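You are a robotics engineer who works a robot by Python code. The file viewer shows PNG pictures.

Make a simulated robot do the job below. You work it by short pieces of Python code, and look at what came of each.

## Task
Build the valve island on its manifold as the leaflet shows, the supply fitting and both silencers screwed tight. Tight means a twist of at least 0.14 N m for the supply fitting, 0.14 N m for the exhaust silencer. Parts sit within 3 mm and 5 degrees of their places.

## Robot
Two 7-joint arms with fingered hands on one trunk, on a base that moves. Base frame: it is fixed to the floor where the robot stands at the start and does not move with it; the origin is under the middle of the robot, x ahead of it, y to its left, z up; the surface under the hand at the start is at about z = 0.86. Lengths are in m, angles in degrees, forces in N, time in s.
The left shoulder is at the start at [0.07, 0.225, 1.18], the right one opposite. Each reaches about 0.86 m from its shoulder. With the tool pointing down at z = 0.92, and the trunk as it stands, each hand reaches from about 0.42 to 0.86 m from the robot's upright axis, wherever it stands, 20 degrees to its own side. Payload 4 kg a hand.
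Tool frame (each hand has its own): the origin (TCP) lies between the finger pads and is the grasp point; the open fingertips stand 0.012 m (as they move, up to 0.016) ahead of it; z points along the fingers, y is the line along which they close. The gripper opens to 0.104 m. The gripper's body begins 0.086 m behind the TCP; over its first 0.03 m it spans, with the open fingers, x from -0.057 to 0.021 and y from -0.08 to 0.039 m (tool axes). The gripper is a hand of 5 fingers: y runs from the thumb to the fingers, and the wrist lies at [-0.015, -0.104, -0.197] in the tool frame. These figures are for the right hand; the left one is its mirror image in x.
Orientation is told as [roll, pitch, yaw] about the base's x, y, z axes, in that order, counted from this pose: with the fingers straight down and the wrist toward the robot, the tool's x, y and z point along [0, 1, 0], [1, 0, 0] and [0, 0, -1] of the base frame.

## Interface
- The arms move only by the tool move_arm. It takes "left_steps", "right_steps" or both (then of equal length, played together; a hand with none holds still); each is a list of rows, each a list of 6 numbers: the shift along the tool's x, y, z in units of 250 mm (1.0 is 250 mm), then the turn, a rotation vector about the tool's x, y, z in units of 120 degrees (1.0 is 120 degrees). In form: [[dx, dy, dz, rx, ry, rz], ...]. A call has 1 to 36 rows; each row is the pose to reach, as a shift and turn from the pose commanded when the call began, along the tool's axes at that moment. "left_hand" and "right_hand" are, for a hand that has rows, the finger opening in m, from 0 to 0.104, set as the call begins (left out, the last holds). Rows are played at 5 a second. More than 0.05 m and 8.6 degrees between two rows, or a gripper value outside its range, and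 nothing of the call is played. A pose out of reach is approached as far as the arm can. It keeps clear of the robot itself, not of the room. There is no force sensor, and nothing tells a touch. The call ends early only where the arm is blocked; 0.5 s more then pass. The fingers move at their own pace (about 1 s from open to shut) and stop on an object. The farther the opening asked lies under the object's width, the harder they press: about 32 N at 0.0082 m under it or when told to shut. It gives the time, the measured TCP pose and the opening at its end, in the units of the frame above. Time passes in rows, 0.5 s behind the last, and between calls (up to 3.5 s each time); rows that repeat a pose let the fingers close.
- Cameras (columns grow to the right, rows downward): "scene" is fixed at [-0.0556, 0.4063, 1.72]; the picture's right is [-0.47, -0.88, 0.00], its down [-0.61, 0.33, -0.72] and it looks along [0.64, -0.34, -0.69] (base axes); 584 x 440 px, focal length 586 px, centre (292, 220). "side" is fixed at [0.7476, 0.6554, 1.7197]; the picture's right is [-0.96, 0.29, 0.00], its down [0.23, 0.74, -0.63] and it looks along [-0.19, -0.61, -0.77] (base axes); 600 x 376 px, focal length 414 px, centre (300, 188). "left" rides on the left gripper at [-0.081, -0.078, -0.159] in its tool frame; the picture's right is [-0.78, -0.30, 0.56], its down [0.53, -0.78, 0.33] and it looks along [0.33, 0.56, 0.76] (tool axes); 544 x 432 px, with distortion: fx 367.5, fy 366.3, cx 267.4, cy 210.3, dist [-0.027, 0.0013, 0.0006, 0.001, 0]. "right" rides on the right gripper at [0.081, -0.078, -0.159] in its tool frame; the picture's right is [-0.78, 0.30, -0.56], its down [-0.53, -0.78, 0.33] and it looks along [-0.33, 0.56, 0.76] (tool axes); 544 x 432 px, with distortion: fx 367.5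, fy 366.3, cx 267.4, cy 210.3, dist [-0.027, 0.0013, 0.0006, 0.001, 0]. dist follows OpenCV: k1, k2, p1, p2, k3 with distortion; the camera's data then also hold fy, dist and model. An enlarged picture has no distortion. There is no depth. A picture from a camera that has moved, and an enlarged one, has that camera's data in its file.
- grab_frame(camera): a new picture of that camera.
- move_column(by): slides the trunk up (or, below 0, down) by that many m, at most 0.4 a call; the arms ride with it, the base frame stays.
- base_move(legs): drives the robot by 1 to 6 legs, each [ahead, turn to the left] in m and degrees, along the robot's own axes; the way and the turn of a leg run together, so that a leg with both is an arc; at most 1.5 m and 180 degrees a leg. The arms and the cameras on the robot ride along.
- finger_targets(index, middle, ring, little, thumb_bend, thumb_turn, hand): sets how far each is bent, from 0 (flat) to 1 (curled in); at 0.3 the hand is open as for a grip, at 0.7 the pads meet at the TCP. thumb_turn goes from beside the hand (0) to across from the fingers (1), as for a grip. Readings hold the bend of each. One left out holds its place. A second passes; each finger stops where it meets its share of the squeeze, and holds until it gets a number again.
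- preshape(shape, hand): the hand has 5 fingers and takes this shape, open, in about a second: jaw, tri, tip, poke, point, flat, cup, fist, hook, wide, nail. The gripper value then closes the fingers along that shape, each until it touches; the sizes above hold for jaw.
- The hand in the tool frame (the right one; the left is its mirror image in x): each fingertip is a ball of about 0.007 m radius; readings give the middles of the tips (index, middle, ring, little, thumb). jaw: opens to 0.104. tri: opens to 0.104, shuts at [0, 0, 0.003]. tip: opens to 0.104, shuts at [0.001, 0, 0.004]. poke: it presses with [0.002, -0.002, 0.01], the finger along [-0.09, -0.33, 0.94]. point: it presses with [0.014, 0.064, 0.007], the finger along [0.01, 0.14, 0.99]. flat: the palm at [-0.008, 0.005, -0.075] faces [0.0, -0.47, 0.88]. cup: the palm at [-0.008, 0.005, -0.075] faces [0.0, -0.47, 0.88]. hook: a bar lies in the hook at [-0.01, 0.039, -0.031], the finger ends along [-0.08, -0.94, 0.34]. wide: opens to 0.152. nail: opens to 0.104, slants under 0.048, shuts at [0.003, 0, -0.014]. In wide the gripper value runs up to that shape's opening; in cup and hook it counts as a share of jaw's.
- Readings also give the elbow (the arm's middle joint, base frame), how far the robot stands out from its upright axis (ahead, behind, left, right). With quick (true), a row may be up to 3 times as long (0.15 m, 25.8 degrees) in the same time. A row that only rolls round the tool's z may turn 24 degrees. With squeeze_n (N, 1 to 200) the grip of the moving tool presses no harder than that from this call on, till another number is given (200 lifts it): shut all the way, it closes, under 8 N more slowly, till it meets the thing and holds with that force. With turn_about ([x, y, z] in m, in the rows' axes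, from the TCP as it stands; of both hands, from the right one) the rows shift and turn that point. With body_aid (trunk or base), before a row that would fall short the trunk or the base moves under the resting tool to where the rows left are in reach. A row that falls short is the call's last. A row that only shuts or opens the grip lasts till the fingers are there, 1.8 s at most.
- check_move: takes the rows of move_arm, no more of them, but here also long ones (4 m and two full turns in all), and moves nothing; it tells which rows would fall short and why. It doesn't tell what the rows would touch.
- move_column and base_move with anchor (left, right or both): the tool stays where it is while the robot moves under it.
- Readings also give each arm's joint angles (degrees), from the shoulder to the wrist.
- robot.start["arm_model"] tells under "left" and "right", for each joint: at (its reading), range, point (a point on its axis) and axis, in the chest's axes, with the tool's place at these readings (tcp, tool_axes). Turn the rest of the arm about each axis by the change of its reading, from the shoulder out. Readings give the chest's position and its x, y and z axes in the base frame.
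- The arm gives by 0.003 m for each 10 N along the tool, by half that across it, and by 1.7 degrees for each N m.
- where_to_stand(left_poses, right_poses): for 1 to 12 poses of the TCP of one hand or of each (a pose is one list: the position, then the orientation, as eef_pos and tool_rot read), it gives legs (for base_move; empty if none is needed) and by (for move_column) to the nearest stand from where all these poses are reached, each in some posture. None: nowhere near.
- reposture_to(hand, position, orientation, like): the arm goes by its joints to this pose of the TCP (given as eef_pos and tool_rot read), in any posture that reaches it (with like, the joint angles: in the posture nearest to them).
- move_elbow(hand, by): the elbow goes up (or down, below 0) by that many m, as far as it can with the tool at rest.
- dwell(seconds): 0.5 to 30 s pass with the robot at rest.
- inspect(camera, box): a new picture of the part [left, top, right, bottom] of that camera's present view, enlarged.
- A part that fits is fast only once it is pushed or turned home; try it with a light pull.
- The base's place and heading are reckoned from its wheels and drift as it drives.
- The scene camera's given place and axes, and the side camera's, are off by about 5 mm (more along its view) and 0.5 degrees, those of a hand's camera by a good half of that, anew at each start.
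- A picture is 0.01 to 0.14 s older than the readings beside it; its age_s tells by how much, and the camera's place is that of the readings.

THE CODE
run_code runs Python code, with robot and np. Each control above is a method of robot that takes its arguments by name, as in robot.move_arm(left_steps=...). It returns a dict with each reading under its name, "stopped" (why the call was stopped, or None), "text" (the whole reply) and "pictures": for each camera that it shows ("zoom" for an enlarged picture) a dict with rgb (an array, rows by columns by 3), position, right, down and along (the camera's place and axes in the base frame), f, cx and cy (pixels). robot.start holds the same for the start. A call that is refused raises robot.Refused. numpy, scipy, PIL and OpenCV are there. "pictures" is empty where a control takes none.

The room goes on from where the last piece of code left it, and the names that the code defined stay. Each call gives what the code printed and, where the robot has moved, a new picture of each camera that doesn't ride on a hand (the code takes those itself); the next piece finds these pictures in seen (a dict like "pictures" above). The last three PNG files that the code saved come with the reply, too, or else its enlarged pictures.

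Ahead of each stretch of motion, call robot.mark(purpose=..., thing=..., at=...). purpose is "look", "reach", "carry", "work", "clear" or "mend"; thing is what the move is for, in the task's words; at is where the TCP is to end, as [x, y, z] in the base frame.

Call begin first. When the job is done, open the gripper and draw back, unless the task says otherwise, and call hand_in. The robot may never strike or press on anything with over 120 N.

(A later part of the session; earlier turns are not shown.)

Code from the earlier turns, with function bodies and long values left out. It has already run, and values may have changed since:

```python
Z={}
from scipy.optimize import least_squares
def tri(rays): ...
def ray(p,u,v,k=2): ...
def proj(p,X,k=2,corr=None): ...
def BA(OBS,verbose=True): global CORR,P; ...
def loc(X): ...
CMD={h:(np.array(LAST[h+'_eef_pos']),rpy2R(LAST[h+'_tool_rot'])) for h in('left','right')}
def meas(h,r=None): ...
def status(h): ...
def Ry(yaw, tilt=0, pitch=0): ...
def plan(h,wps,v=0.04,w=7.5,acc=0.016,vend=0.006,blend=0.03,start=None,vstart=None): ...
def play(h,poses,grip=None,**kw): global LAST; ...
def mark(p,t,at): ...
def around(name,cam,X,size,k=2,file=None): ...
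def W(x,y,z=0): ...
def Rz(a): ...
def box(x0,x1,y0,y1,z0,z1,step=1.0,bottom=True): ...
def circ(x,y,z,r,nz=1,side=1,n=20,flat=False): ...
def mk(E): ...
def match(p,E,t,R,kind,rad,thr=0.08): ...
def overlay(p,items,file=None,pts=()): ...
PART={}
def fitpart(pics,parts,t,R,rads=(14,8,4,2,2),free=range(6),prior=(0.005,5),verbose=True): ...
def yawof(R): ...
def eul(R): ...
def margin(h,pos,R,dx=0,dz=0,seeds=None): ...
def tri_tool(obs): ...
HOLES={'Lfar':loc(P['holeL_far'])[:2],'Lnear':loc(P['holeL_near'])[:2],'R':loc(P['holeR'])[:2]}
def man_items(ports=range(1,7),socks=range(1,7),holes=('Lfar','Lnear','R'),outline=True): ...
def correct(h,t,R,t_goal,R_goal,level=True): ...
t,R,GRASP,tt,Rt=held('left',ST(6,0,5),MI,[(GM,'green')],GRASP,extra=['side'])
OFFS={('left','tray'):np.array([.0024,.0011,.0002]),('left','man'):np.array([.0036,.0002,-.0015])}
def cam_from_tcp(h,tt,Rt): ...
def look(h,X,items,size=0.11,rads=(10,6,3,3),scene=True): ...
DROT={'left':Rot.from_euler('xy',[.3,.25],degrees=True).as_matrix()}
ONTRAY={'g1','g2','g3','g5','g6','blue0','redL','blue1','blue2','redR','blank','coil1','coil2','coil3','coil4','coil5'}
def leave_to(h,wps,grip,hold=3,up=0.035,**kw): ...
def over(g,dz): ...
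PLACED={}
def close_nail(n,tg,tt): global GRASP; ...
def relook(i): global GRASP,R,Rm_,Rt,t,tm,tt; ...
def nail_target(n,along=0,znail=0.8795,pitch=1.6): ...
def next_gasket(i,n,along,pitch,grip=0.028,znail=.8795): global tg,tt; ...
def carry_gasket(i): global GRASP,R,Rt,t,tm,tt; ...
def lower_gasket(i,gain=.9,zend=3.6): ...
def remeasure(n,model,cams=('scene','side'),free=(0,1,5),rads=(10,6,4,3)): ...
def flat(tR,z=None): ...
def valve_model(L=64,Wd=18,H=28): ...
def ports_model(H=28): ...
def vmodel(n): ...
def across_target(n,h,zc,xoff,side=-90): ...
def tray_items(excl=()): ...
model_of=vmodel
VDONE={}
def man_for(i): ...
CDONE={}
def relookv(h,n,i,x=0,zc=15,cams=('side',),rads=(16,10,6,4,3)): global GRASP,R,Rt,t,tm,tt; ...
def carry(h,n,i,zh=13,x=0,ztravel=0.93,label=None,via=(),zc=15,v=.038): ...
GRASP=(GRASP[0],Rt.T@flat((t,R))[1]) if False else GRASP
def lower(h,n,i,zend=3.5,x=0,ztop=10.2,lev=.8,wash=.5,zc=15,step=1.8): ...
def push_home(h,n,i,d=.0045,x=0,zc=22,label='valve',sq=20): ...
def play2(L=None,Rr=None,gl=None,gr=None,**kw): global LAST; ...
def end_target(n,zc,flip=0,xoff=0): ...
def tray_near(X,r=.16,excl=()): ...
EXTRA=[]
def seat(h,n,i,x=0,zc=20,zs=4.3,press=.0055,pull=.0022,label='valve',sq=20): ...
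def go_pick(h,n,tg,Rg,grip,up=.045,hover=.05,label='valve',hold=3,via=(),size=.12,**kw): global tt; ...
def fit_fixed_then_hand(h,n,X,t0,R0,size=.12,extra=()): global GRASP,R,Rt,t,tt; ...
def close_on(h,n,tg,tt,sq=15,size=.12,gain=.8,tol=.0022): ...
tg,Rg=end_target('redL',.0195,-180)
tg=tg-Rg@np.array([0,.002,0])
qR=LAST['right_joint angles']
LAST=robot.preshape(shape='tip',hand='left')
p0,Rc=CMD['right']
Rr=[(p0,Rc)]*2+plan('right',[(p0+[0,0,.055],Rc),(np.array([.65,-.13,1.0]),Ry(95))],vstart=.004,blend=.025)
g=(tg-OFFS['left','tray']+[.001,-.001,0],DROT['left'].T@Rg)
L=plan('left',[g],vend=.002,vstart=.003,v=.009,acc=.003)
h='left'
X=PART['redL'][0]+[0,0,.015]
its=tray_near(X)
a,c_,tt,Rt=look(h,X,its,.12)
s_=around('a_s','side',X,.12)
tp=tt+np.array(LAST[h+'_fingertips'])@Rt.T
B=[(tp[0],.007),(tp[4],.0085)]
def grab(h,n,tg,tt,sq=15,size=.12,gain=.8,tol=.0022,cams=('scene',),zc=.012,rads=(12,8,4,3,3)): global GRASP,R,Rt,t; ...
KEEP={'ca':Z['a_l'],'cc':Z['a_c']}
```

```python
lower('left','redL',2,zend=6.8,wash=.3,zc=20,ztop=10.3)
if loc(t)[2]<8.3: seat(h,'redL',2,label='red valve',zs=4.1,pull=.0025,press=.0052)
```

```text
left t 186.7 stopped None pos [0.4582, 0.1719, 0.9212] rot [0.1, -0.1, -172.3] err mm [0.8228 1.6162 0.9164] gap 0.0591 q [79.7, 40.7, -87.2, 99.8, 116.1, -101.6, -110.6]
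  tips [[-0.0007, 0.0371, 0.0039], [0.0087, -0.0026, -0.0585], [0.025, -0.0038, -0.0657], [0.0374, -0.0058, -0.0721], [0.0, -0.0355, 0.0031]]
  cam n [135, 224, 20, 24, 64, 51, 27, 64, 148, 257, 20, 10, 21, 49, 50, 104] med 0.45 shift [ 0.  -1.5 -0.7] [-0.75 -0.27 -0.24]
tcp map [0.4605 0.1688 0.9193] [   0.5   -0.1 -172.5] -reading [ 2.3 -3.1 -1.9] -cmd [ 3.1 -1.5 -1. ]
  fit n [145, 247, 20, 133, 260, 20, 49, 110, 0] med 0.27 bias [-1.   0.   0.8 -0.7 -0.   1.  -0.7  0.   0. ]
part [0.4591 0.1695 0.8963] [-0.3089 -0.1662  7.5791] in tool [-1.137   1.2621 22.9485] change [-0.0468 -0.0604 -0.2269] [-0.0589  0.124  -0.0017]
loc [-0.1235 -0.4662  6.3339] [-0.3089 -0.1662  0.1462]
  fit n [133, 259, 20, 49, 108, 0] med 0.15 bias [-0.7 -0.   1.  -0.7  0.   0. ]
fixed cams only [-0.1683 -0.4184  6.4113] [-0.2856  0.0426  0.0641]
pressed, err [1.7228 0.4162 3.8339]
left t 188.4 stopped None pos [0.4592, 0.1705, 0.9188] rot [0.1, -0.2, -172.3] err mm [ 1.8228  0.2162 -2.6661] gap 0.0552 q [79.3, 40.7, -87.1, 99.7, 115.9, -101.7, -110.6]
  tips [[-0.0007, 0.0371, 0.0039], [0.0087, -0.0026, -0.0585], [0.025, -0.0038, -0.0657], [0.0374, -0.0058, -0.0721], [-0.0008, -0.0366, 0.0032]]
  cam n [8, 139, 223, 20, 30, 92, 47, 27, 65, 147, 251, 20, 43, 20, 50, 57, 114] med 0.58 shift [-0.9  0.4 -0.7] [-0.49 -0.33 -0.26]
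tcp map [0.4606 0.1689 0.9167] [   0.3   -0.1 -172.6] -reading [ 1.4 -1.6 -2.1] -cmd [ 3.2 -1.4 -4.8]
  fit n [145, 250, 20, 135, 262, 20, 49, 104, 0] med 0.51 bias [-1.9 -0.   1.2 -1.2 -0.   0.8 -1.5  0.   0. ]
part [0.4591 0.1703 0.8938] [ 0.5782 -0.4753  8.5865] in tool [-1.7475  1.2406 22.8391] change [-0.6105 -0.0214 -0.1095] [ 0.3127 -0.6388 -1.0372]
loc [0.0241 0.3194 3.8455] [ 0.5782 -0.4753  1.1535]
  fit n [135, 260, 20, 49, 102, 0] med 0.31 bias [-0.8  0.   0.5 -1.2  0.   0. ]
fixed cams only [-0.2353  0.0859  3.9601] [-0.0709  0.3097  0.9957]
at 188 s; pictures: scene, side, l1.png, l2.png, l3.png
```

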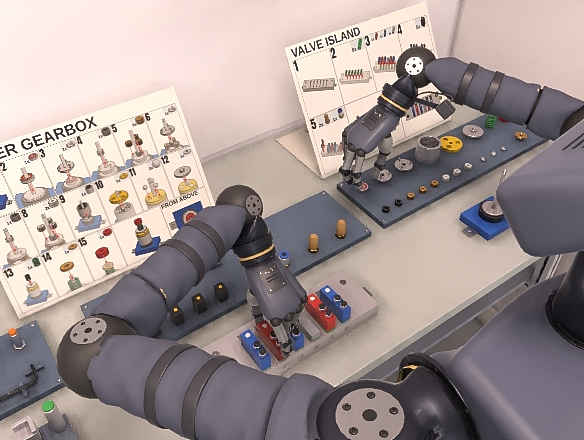

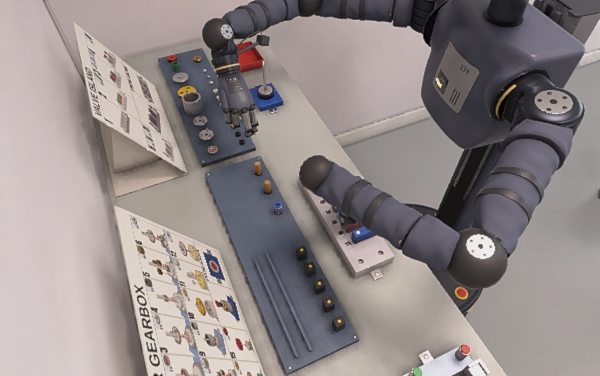

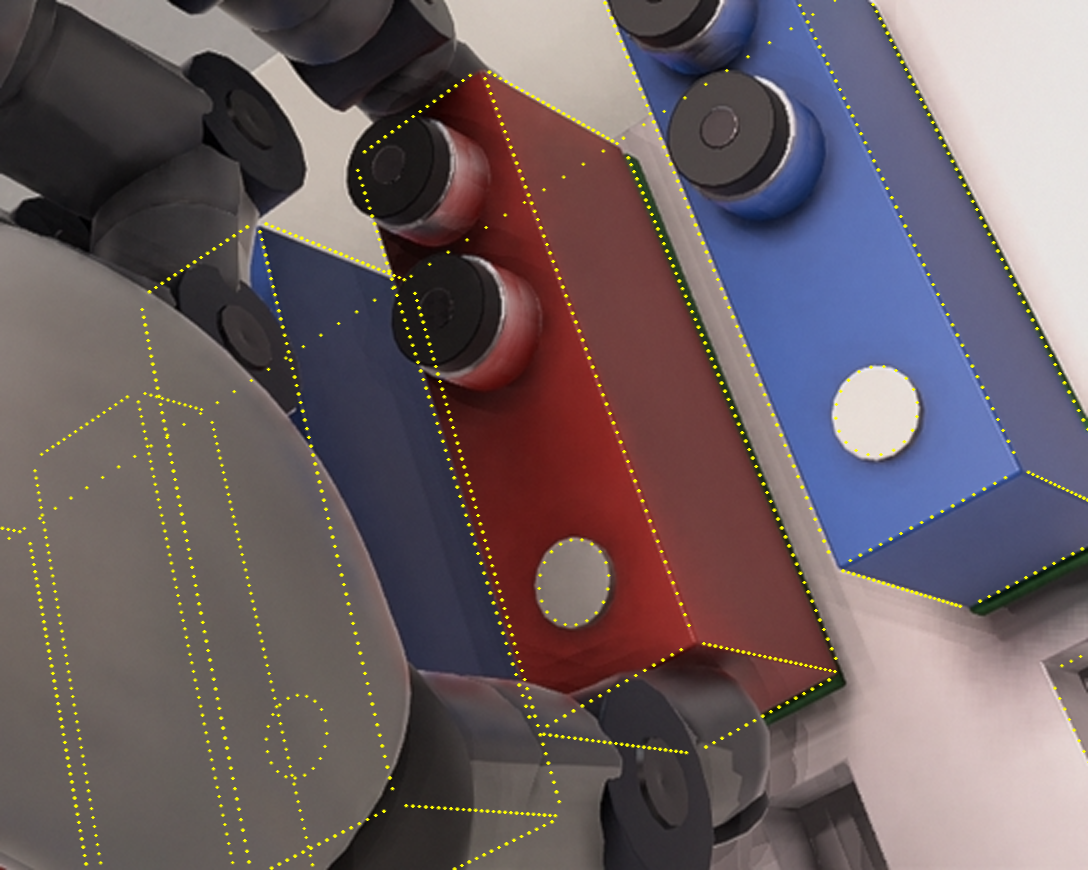

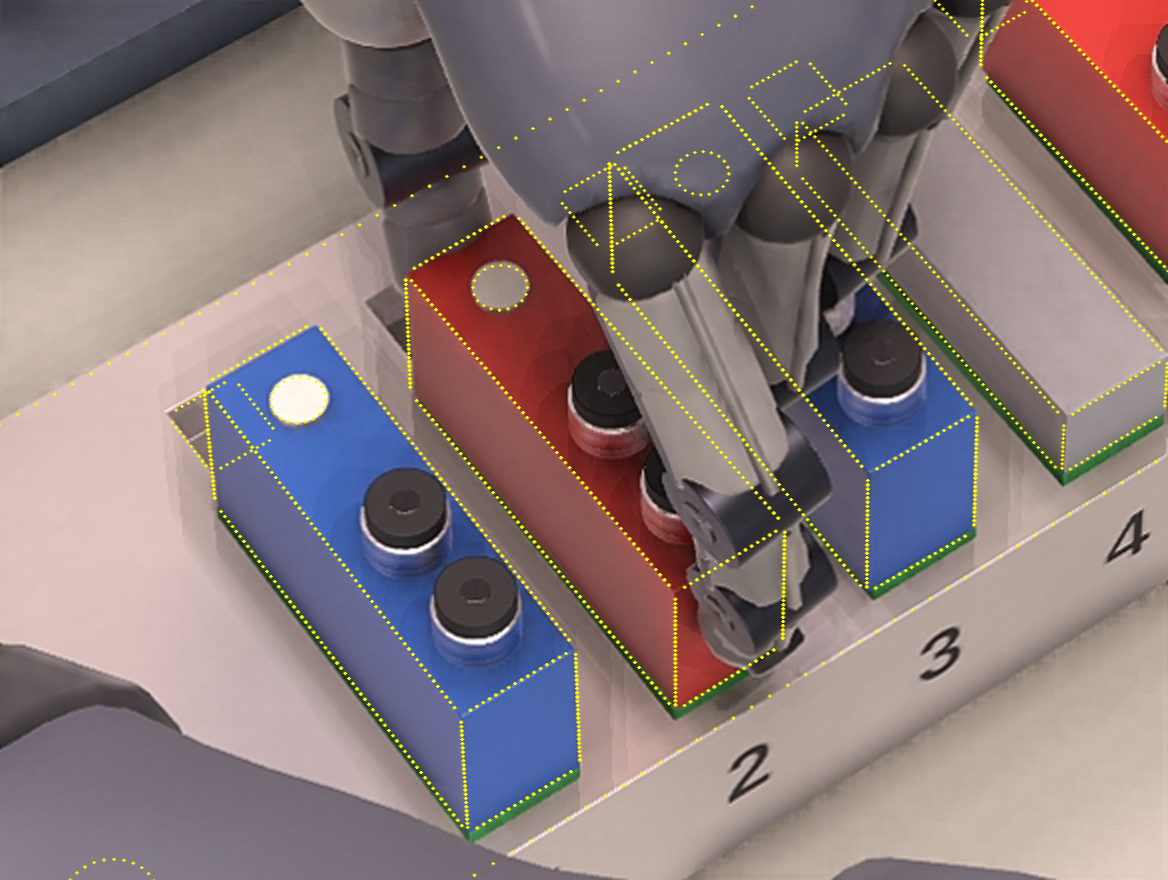

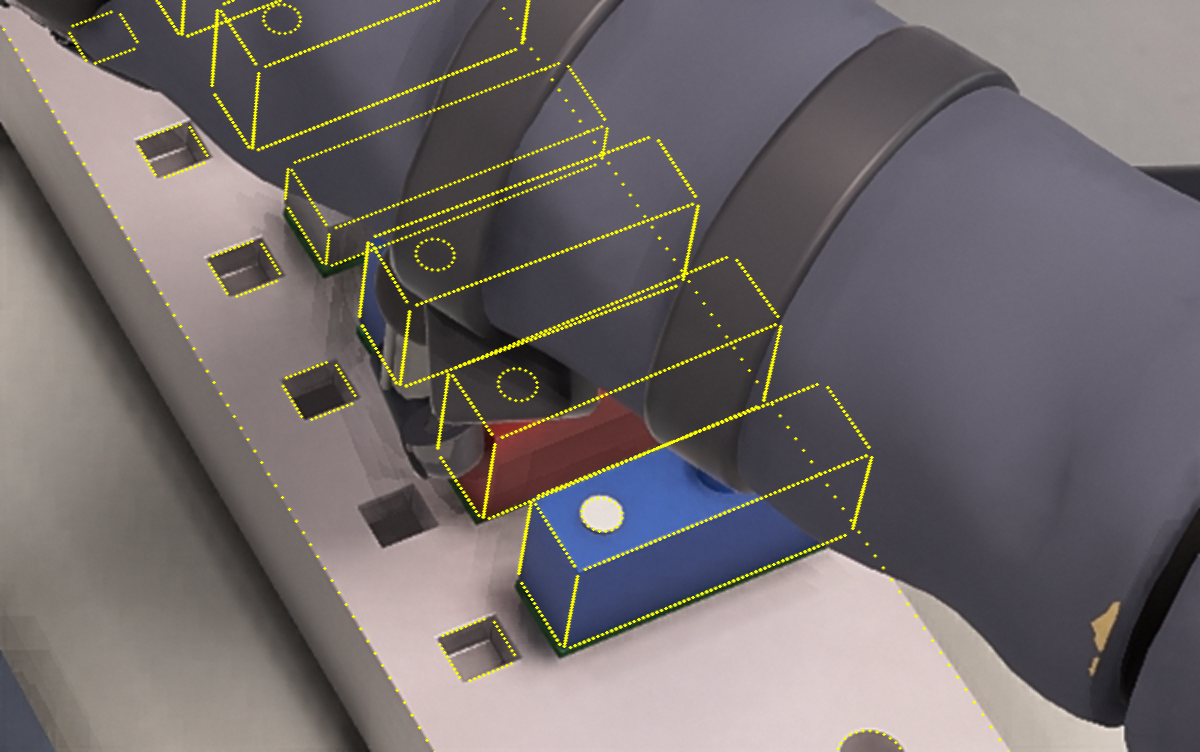

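```python
VDONE[2]='redL'; PLACED['V2']=flat((t,R))
def cbox(hx,hy,H,b=0.35):
    # visible outline of a bevelled box, origin at the body's underside
    return mk(box(-hx+b,hx-b,-hy+b,hy-b,b,H-b))
def fit_coils(sets,x0,rads=(10,6,4,3)):
    x=np.array(x0,float)
    def pose(x,j): return np.array([x[5+3*j],x[6+3*j],x[3]])/1000,Rz(x[7+3*j])
    def model(x): return cbox(11,9,30,0)*np.array([x[0]/11,x[1]/9,x[2]/30]+[1]*9)
    def dot(x): return mk(circ(x[4],0,x[2]+.6,3.0,flat=True))
    for rad in rads:
        M=[]
        for p,js in sets:
            for j in js:
                for kind,mf in (('rgb',model),('yellow',dot)):
                    i,q,n=match(p,mf(x),*pose(x,j),kind,rad*(1 if p['cam']=='left' else .6),thr=.04)
                    M.append((p,j,mf,i,q,n,kind))
        def res(y):
            return np.concatenate([np.sum((proj(p,pose(y,j)[0]+mf(y)[i,:3]@pose(y,j)[1].T,1)-q)*n,1) for p,j,mf,i,q,n,kind in M if len(i)]+[(y-x0)*.05])
        s=least_squares(res,x,loss='cauchy',f_scale=max(.5,rad/5)); x=s.x
    print(np.round(x,2),np.median(abs(s.fun))); return x,model(x),dot(x),pose
x0=[10.8,8.8,30,873.3,.8]
for j in range(5): x0+=[P[f'coil{j+1}'][0]*1000-.8,P[f'coil{j+1}'][1]*1000-.1,7.43]
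s1=around('k1','side',P['coil2']-[0,0,.015],.15); s2=around('k2','side',P['coil4']-[0,0,.015],.15); s3=around('k3','scene',P['coil4']-[0,0,.015],.15)
xc,CM,CD,cpose=fit_coils([(KEEP['ca'],[0,1]),(KEEP['cc'],[0,1,2]),(s1,[0,1,2]),(s2,[2,3,4]),(s3,[3,4])],x0)
its=[(E,'rgb')+cpose(xc,j) for j in range(5) for E in (CM,CD)]
overlay(KEEP['ca'],its,'l1.png');overlay(s3,its,'l2.png');overlay(s2,its,'l3.png');
```

```text
[ 10.55   8.69  29.17 873.26   0.04 584.87 378.83   7.1  590.63 334.08   7.65 596.86 289.54   5.79 602.76 244.93   5.86 608.54 200.3    5.63] 0.5917259102691363
at 188 s; pictures: l1.png, l2.png, l3.png
```

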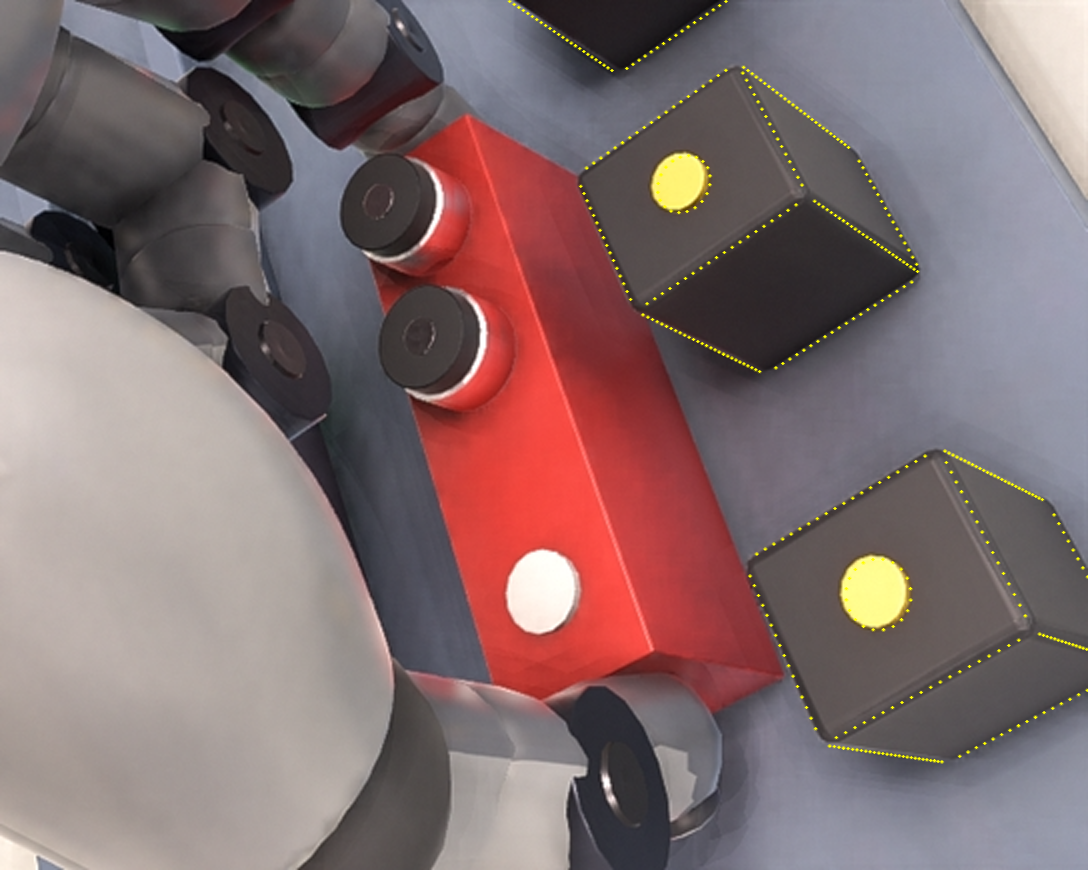

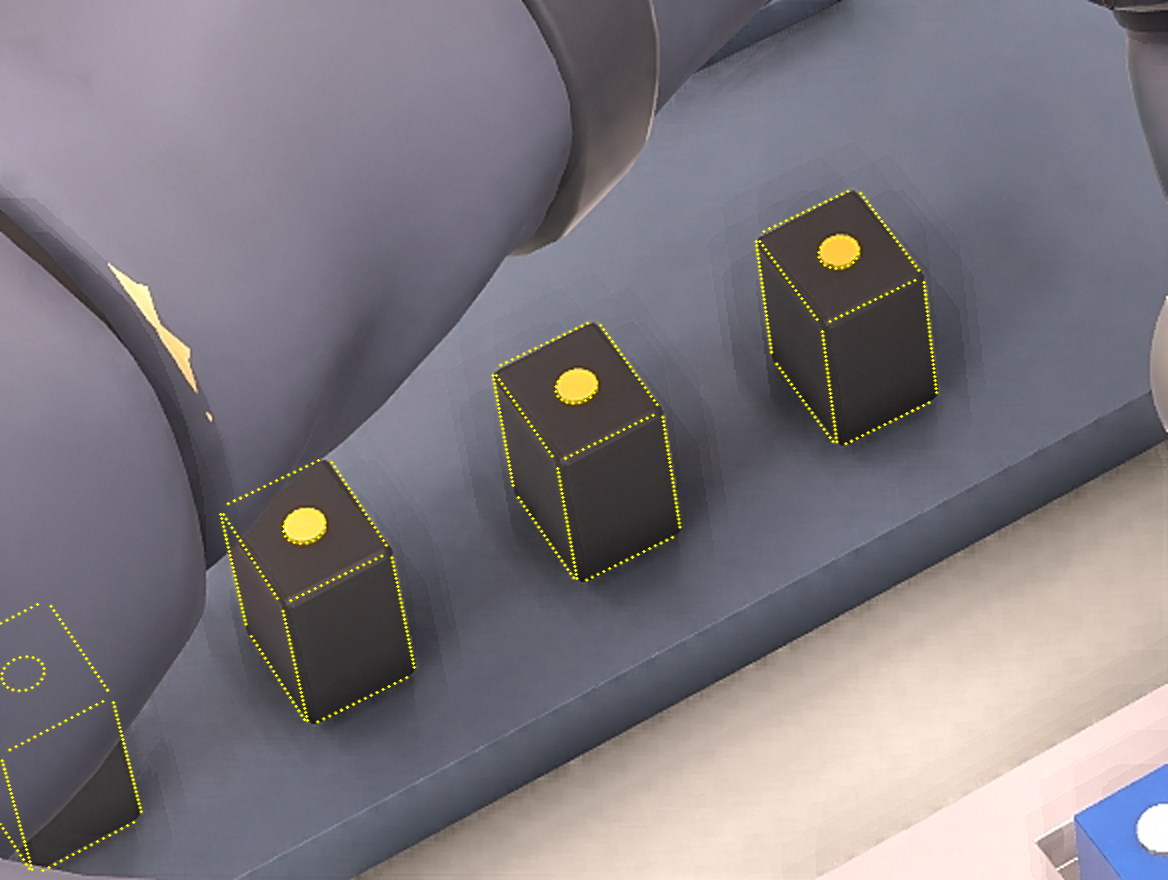

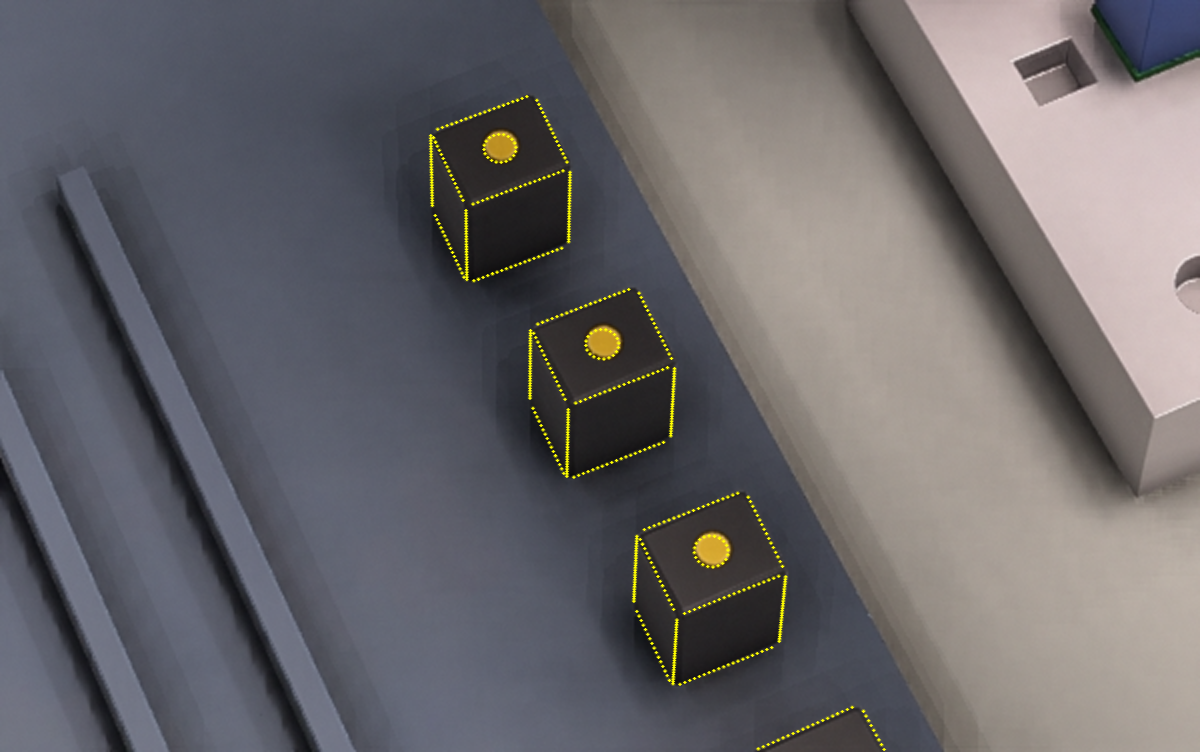

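```python
pm,Rm=meas('right'); X=pm+[0,0,.012]
fa=around('f_a','right',X,.12,file='l1.png'); fc=around('f_c','scene',X,.12,file='l2.png'); fs=around('f_s','side',X,.12,file='l3.png')
print(LAST['right_fingertips'],pm)
```

```text
[[0.0092, 0.022, 0.0041], [-0.0082, 0.0217, 0.0042], [-0.025, -0.0072, -0.0552], [-0.0366, -0.0078, -0.062], [-0.001, -0.0232, 0.0025]] [ 0.651  -0.1294  1.0001]
at 188 s; pictures: l1.png, l2.png, l3.png
```

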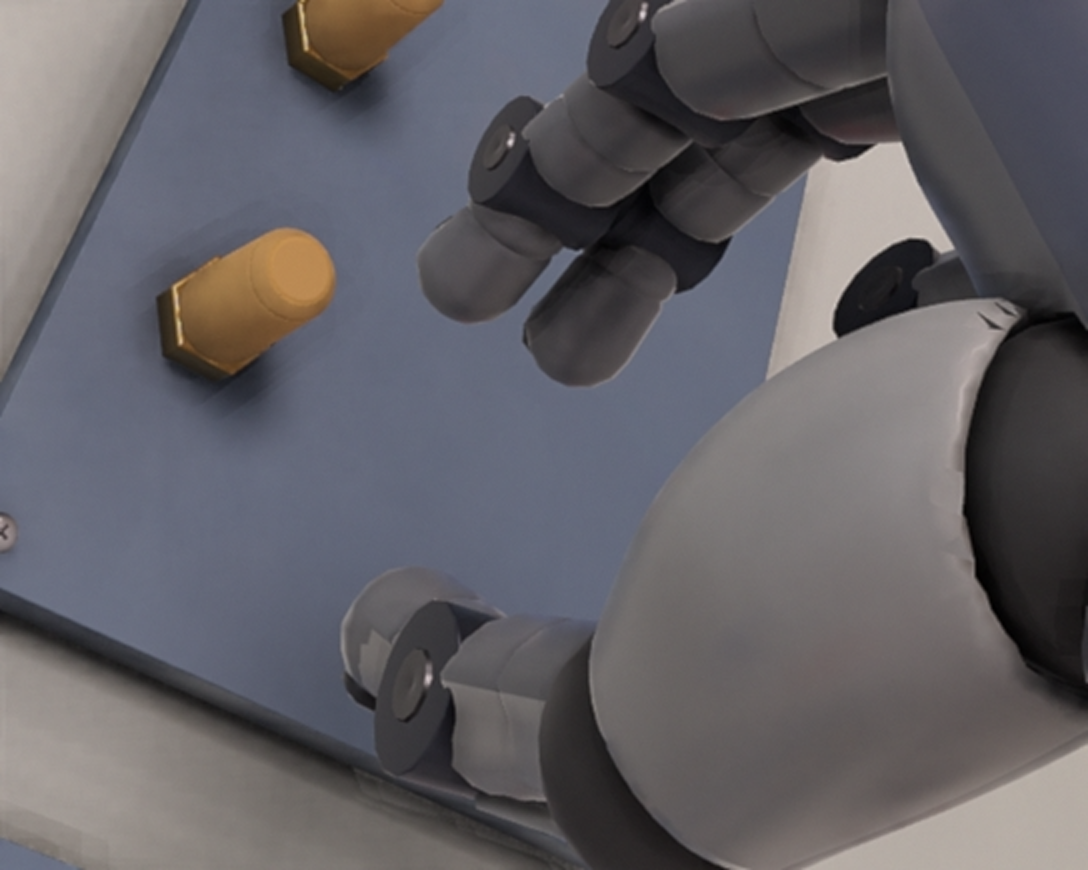

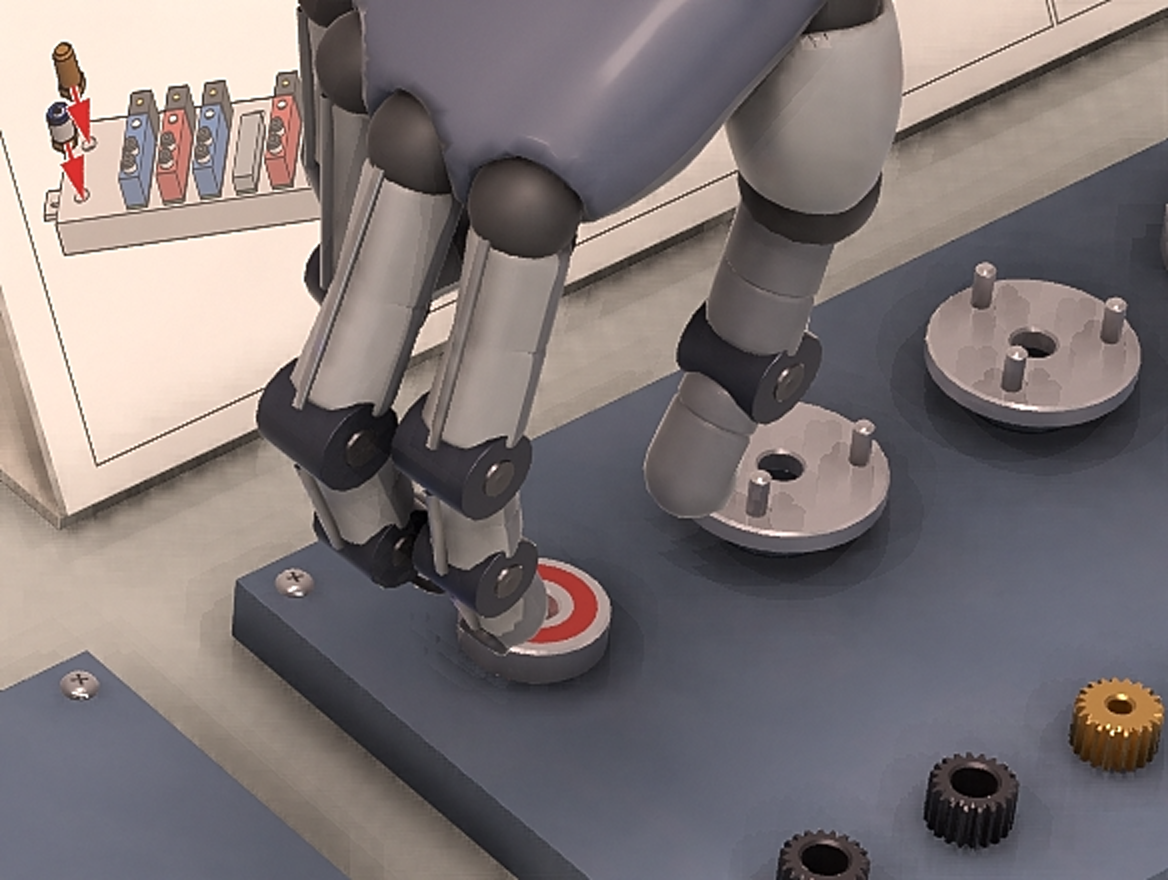

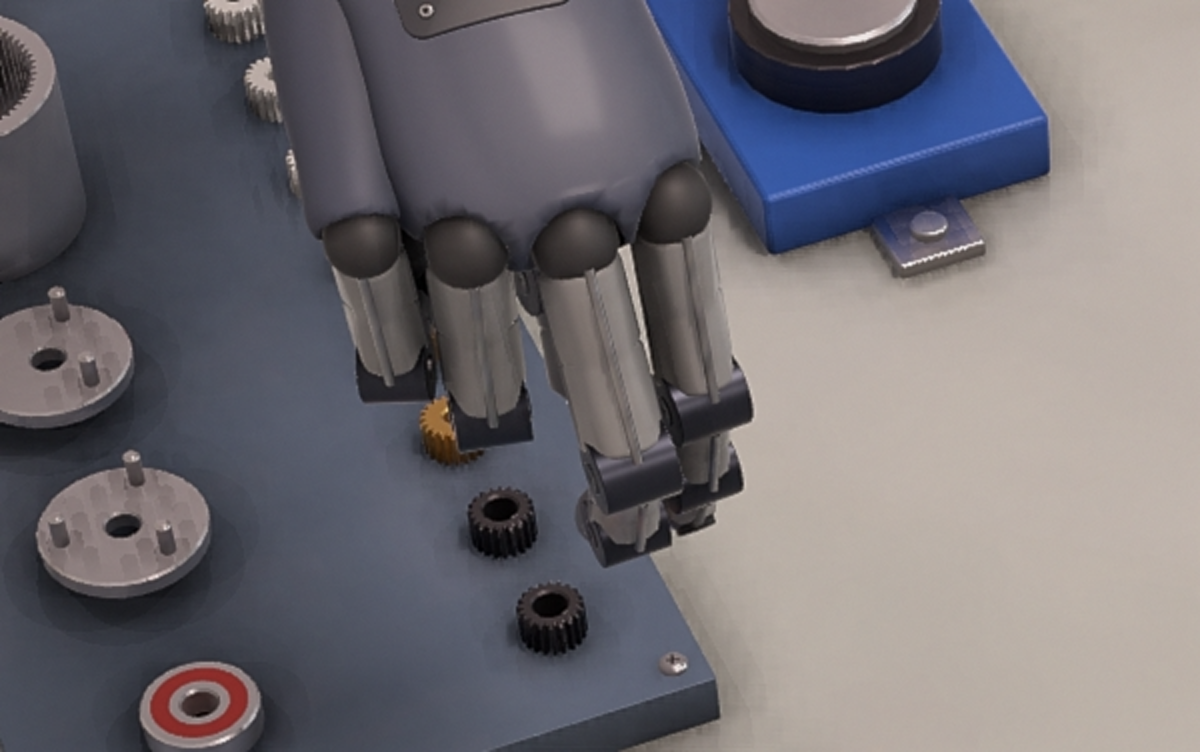

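```python
tt_=pm+np.array([.001,-.002,0]); fa['pose']=cam_from_tcp('right',tt_,Rm)
for nm,ua,uc in [('idx DIP',(497,146),(508,580)),('idx PIP',(625,17),(498,479)),('th IP',(411,686),(790,380)),('th ball',(412,636),(692,470)),('idx ball',(470,272),(510,608))]:
    x_,e=tri([ray(fa,*ua),ray(fc,*uc)]); print(nm,Rm.T@(x_-tt_)*1000,round(e*1000,1))
```

```text
idx DIP [16.9059 30.9621 -8.7336] 0.5
idx PIP [ 18.8625  37.1315 -33.5312] 0.7
th IP [  8.442  -32.5519 -15.8823] 0.5
th ball [  0.2431 -21.5696   3.6709] 0.3
idx ball [ 8.5066 22.9016  6.1812] 1.0
at 188 s; pictures: none, as the robot has not moved
```

```python
CH=29.8 # true top of the body, mm
for j in range(5):
    t_,R_=cpose(xc,j); PART[f'coil{j+1}']=(t_,Rz(7.3 if j<2 else 6.8))
def cmodel(): return [(CM,'rgb'),(CD,'yellow')]
def model_of(n): return cmodel() if n.startswith('coil') else vmodel(n)
def tray_items(excl=()):
    return [(E,k)+PART[n] for n in sorted(ONTRAY-set(excl)) for E,k in model_of(n)]
_man_for=man_for
def man_for(i):
    it=man_items(ports=[],socks=[k for k in range(1,7) if k!=i and k not in CDONE])
    for k,n in VDONE.items(): it+=[(E,kk)+PLACED[f'V{k}'] for E,kk in vmodel(n)]
    for k in CDONE: it+=[(E,kk)+PLACED[f'C{k}'] for E,kk in cmodel()]
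    return it
def coil_target(n,below=4.0,yoff=0.):
    t_,R_=PART[n]; Rg=Ry(yawof(R_)-90); return t_+[0,0,(CH-below)/1000]-Rg@np.array([-.0003,yoff,.0035]),Rg
h='left'; n='coil1'; tg,Rg=coil_target(n,4.5)
g=(tg-OFFS[h,'tray'],DROT[h].T@Rg); mark('reach','coil',tg)
leave_to(h,[over(g,.055),over(g,.028)],0.074,up=.052,hold=2,vend=.004); status(h)
X=PART[n][0]+[0,0,.02]; its=tray_near(X); a,c_,tt,Rt=look(h,X,its,.11); print('to go',(tg-tt)*1000)
overlay(a,its,'l1.png');overlay(c_,its,'l2.png');
```

```text
left t 193.2 stopped None pos [0.581, 0.3794, 0.9296] rot [0.2, -0.5, -82.5] err mm [-1.7615  1.0966  0.1063] gap 0.0771 q [76.4, 66.6, -81.2, 76.9, 122.3, -75.3, -79.0]
  tips [[-0.0004, 0.0443, 0.0041], [0.0084, -0.0038, -0.0472], [0.0251, -0.0075, -0.055], [0.0362, -0.0077, -0.0615], [0.0004, -0.0454, 0.0031]]
  cam n [136, 20, 93, 20, 125, 20, 133, 20, 41, 82, 20, 125, 17, 85] med 0.43 shift [ 1.6  0.1 -1.1] [ 0.21 -0.34  0.23]
tcp map [0.5841 0.3781 0.9283] [  0.4  -0.  -82.3] -reading [ 3.1 -1.3 -1.3] -cmd [ 1.3 -0.2 -1.2]
to go [  1.0987   0.7384 -26.2511]
at 193 s; pictures: scene, side, l1.png, l2.png
```

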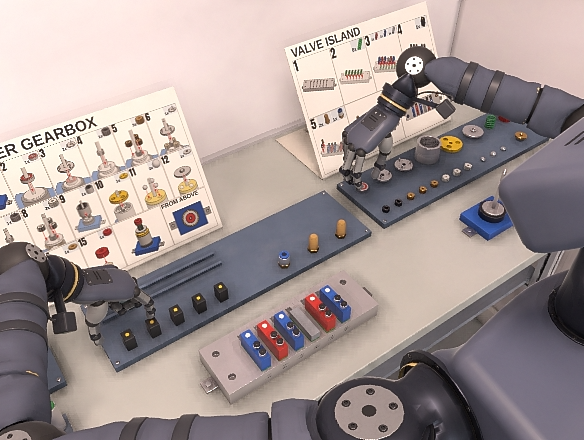

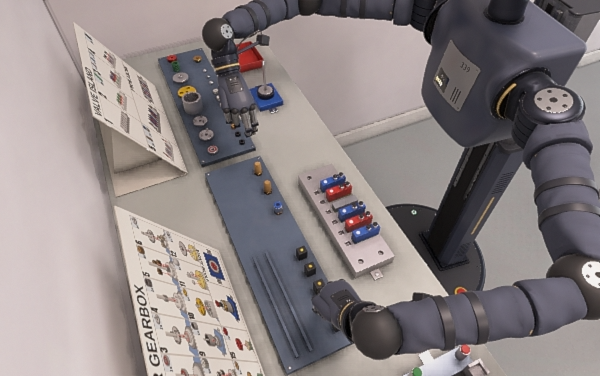

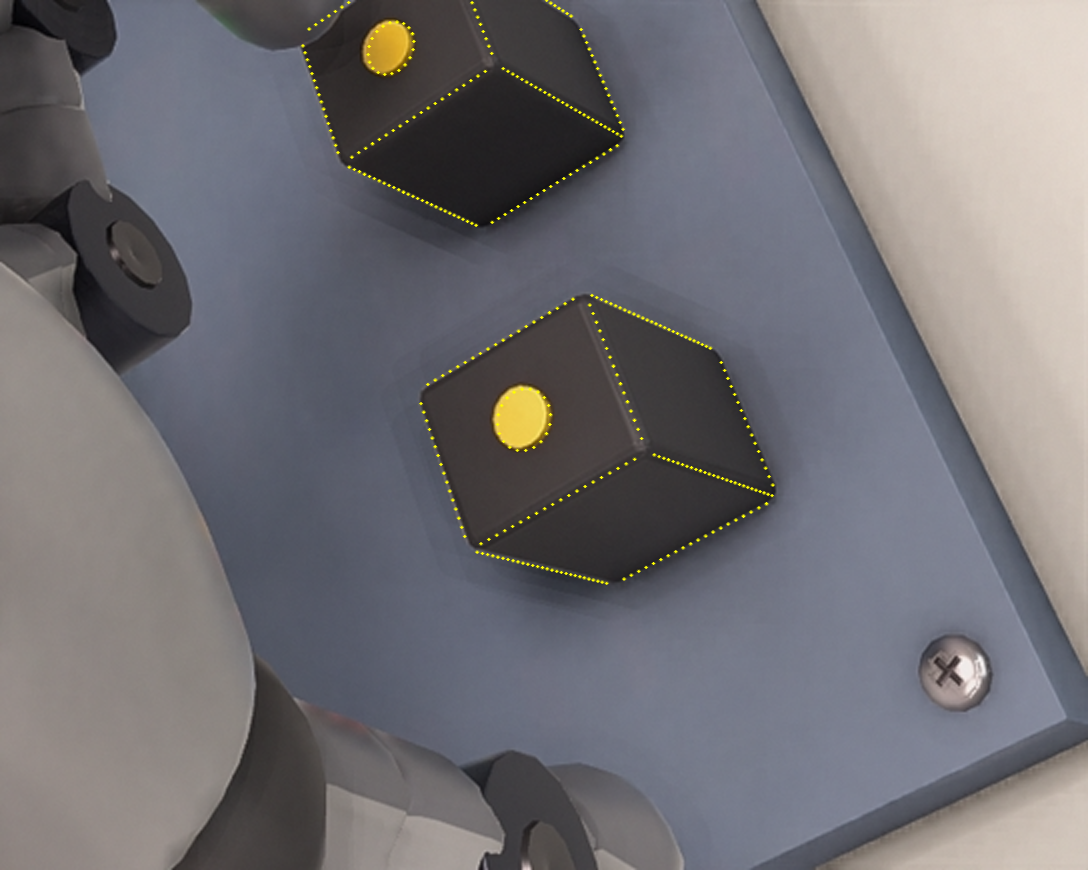

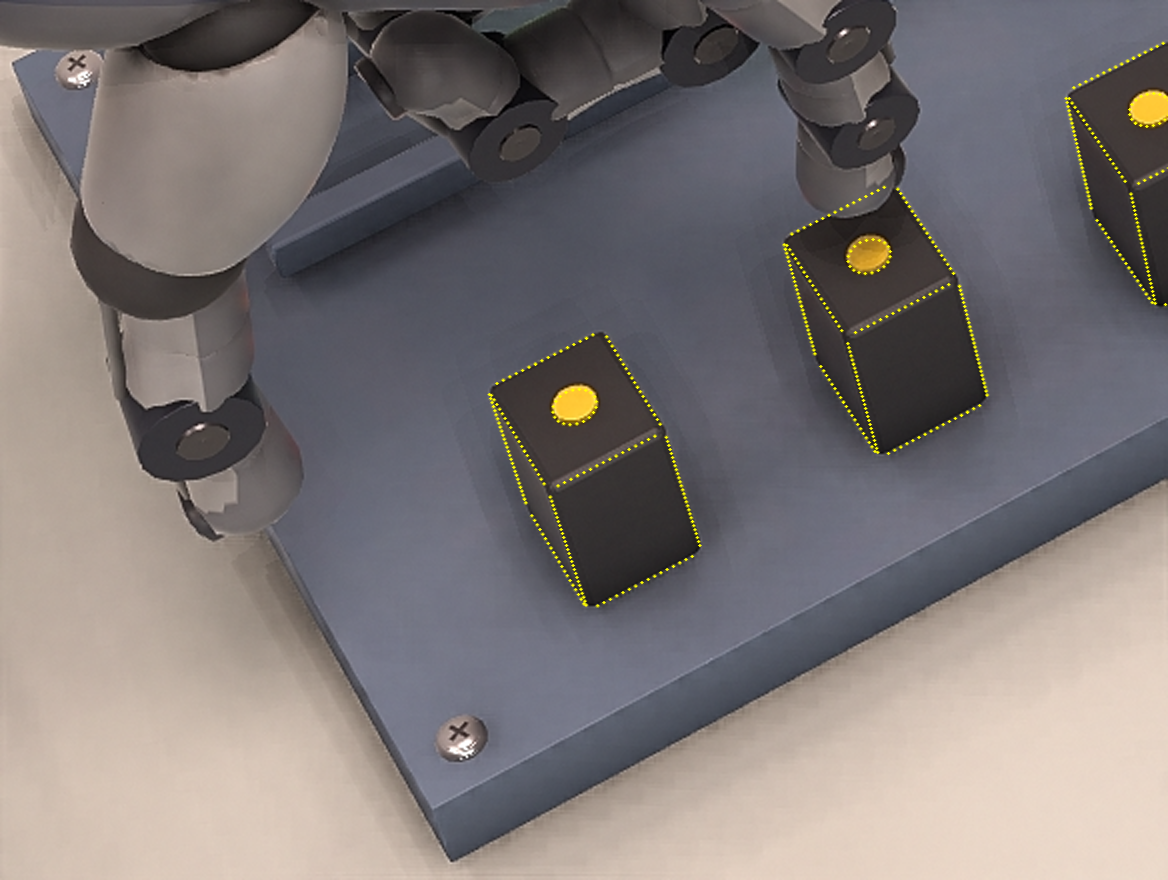

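```python
p0,Rc=CMD[h]; d=(tg-tt); d[2]-=.0006
play(h,[(p0+[d[0]*min(1,f*2),d[1]*min(1,f*2),d[2]*f],Rc) for f in (.06,.16,.3,.5,.75,.93,1)],0.026); status(h)
def peek(h,n,tg,size=.11,zc=.02):
    global tt,Rt
    X=PART[n][0]+[0,0,zc]; its=tray_near(X)+EXTRA; a,c_,tt,Rt=look(h,X,its,size); print('to go',(tg-tt)*1000)
    tp=tt+np.array(LAST[h+'_fingertips'])@Rt.T; B=[(tp[0],.007),(tp[4],.0085)]
    overlay(a,its,'l1.png',B);overlay(c_,its,'l2.png',B)
peek(h,n,tg)
```

```text
left t 195.0 stopped None pos [0.5853, 0.3816, 0.9031] rot [0.2, -0.4, -82.5] err mm [1.4398 2.5582 0.4573] gap 0.0255 q [73.3, 65.4, -81.2, 74.9, 122.3, -73.3, -81.6]
  tips [[-0.0005, 0.0213, 0.004], [0.008, -0.0027, -0.0464], [0.0251, -0.0075, -0.055], [0.0362, -0.0077, -0.0615], [0.0005, -0.0219, 0.0037]]
  cam n [123, 20, 74, 12, 109, 20, 66, 8, 77, 8, 58, 24] med 0.55 shift [-1.  -0.3 -0.5] [ 0.1  -0.09  0.2 ]
tcp map [0.5862 0.38   0.9021] [  0.1   0.  -82.3] -reading [ 0.9 -1.6 -1. ] -cmd [ 2.4  0.9 -0.6]
to go [-1.063  -1.1168 -0.0103]
at 195 s; pictures: scene, side, l1.png, l2.png
```

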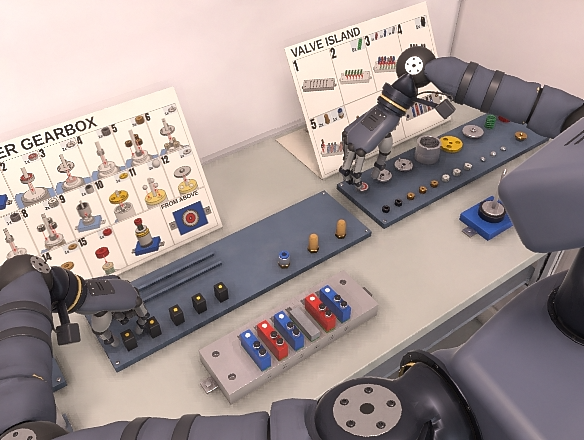

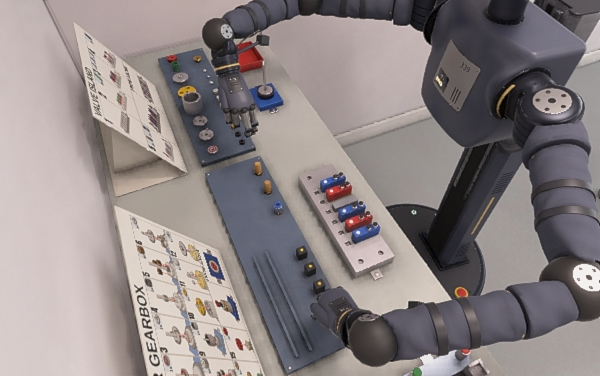

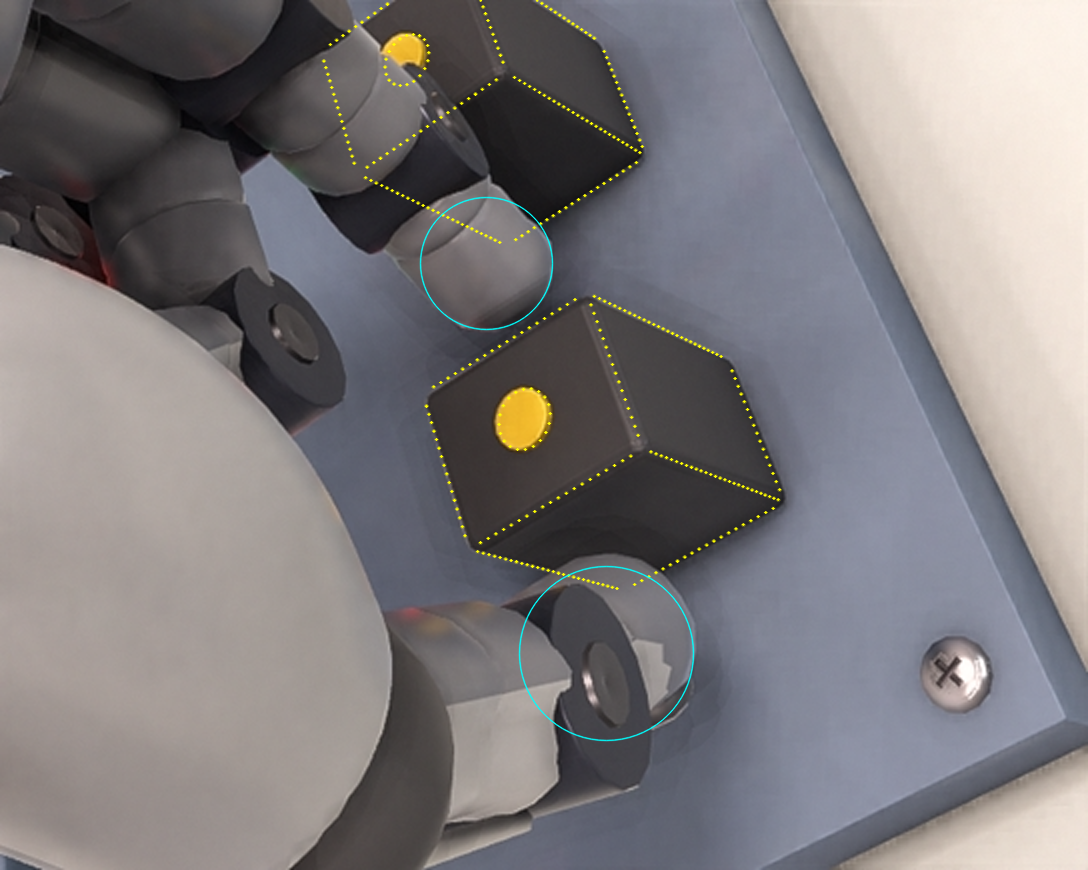

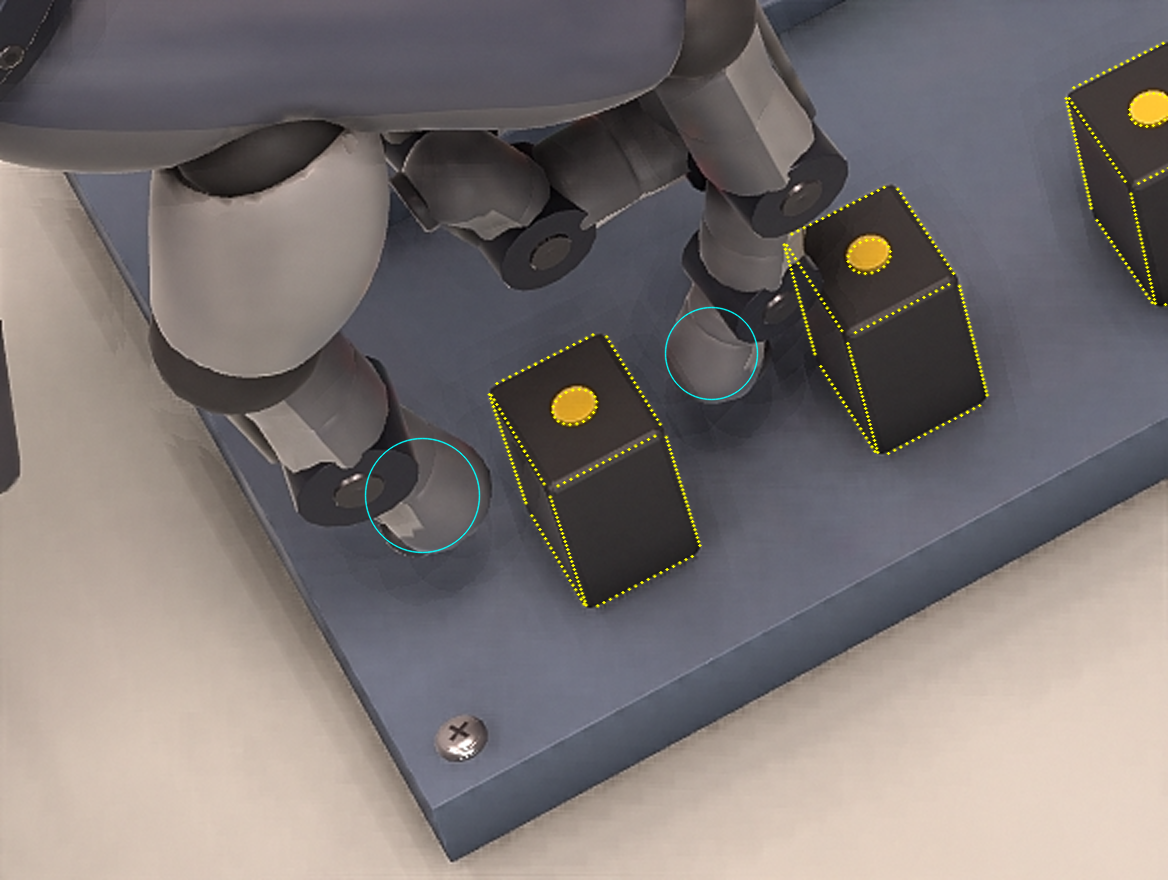

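```python
grab(h,n,tg,tt,sq=12,zc=.02,size=.11)
```

```text
left t 196.3 stopped None pos [0.5853, 0.3813, 0.9036] rot [0.2, -0.5, -82.5] err mm [1.4398 2.2582 0.9573] gap 0.0145 q [73.4, 65.4, -81.2, 74.9, 122.4, -73.3, -81.6]
  tips [[-0.0013, 0.0111, 0.0042], [0.0096, -0.0028, -0.0509], [0.0254, -0.0077, -0.0604], [0.0366, -0.0075, -0.0664], [-0.0006, -0.0153, 0.0038]]
  cam n [70, 20, 72, 9, 69, 9, 59, 24] med 0.3 shift [-0.3 -0.7 -1.4] [-0.03 -0.17  0.18]
tcp map [0.5866 0.3792 0.9016] [  0.2  -0.2 -82.3] -reading [ 1.3 -2.1 -2. ] -cmd [ 2.7  0.2 -1.1]
  fit n [139, 19, 145, 20] med 0.57 bias [0.  2.3 0.  1.4]
[0.5842 0.3792 0.8727] [0.0901 2.181  6.9871] moved [-0.6665  0.34   -0.5271] in tool [-2.4468 -0.3611 28.8272]
at 196 s; pictures: scene, side, l1.png, l2.png
```

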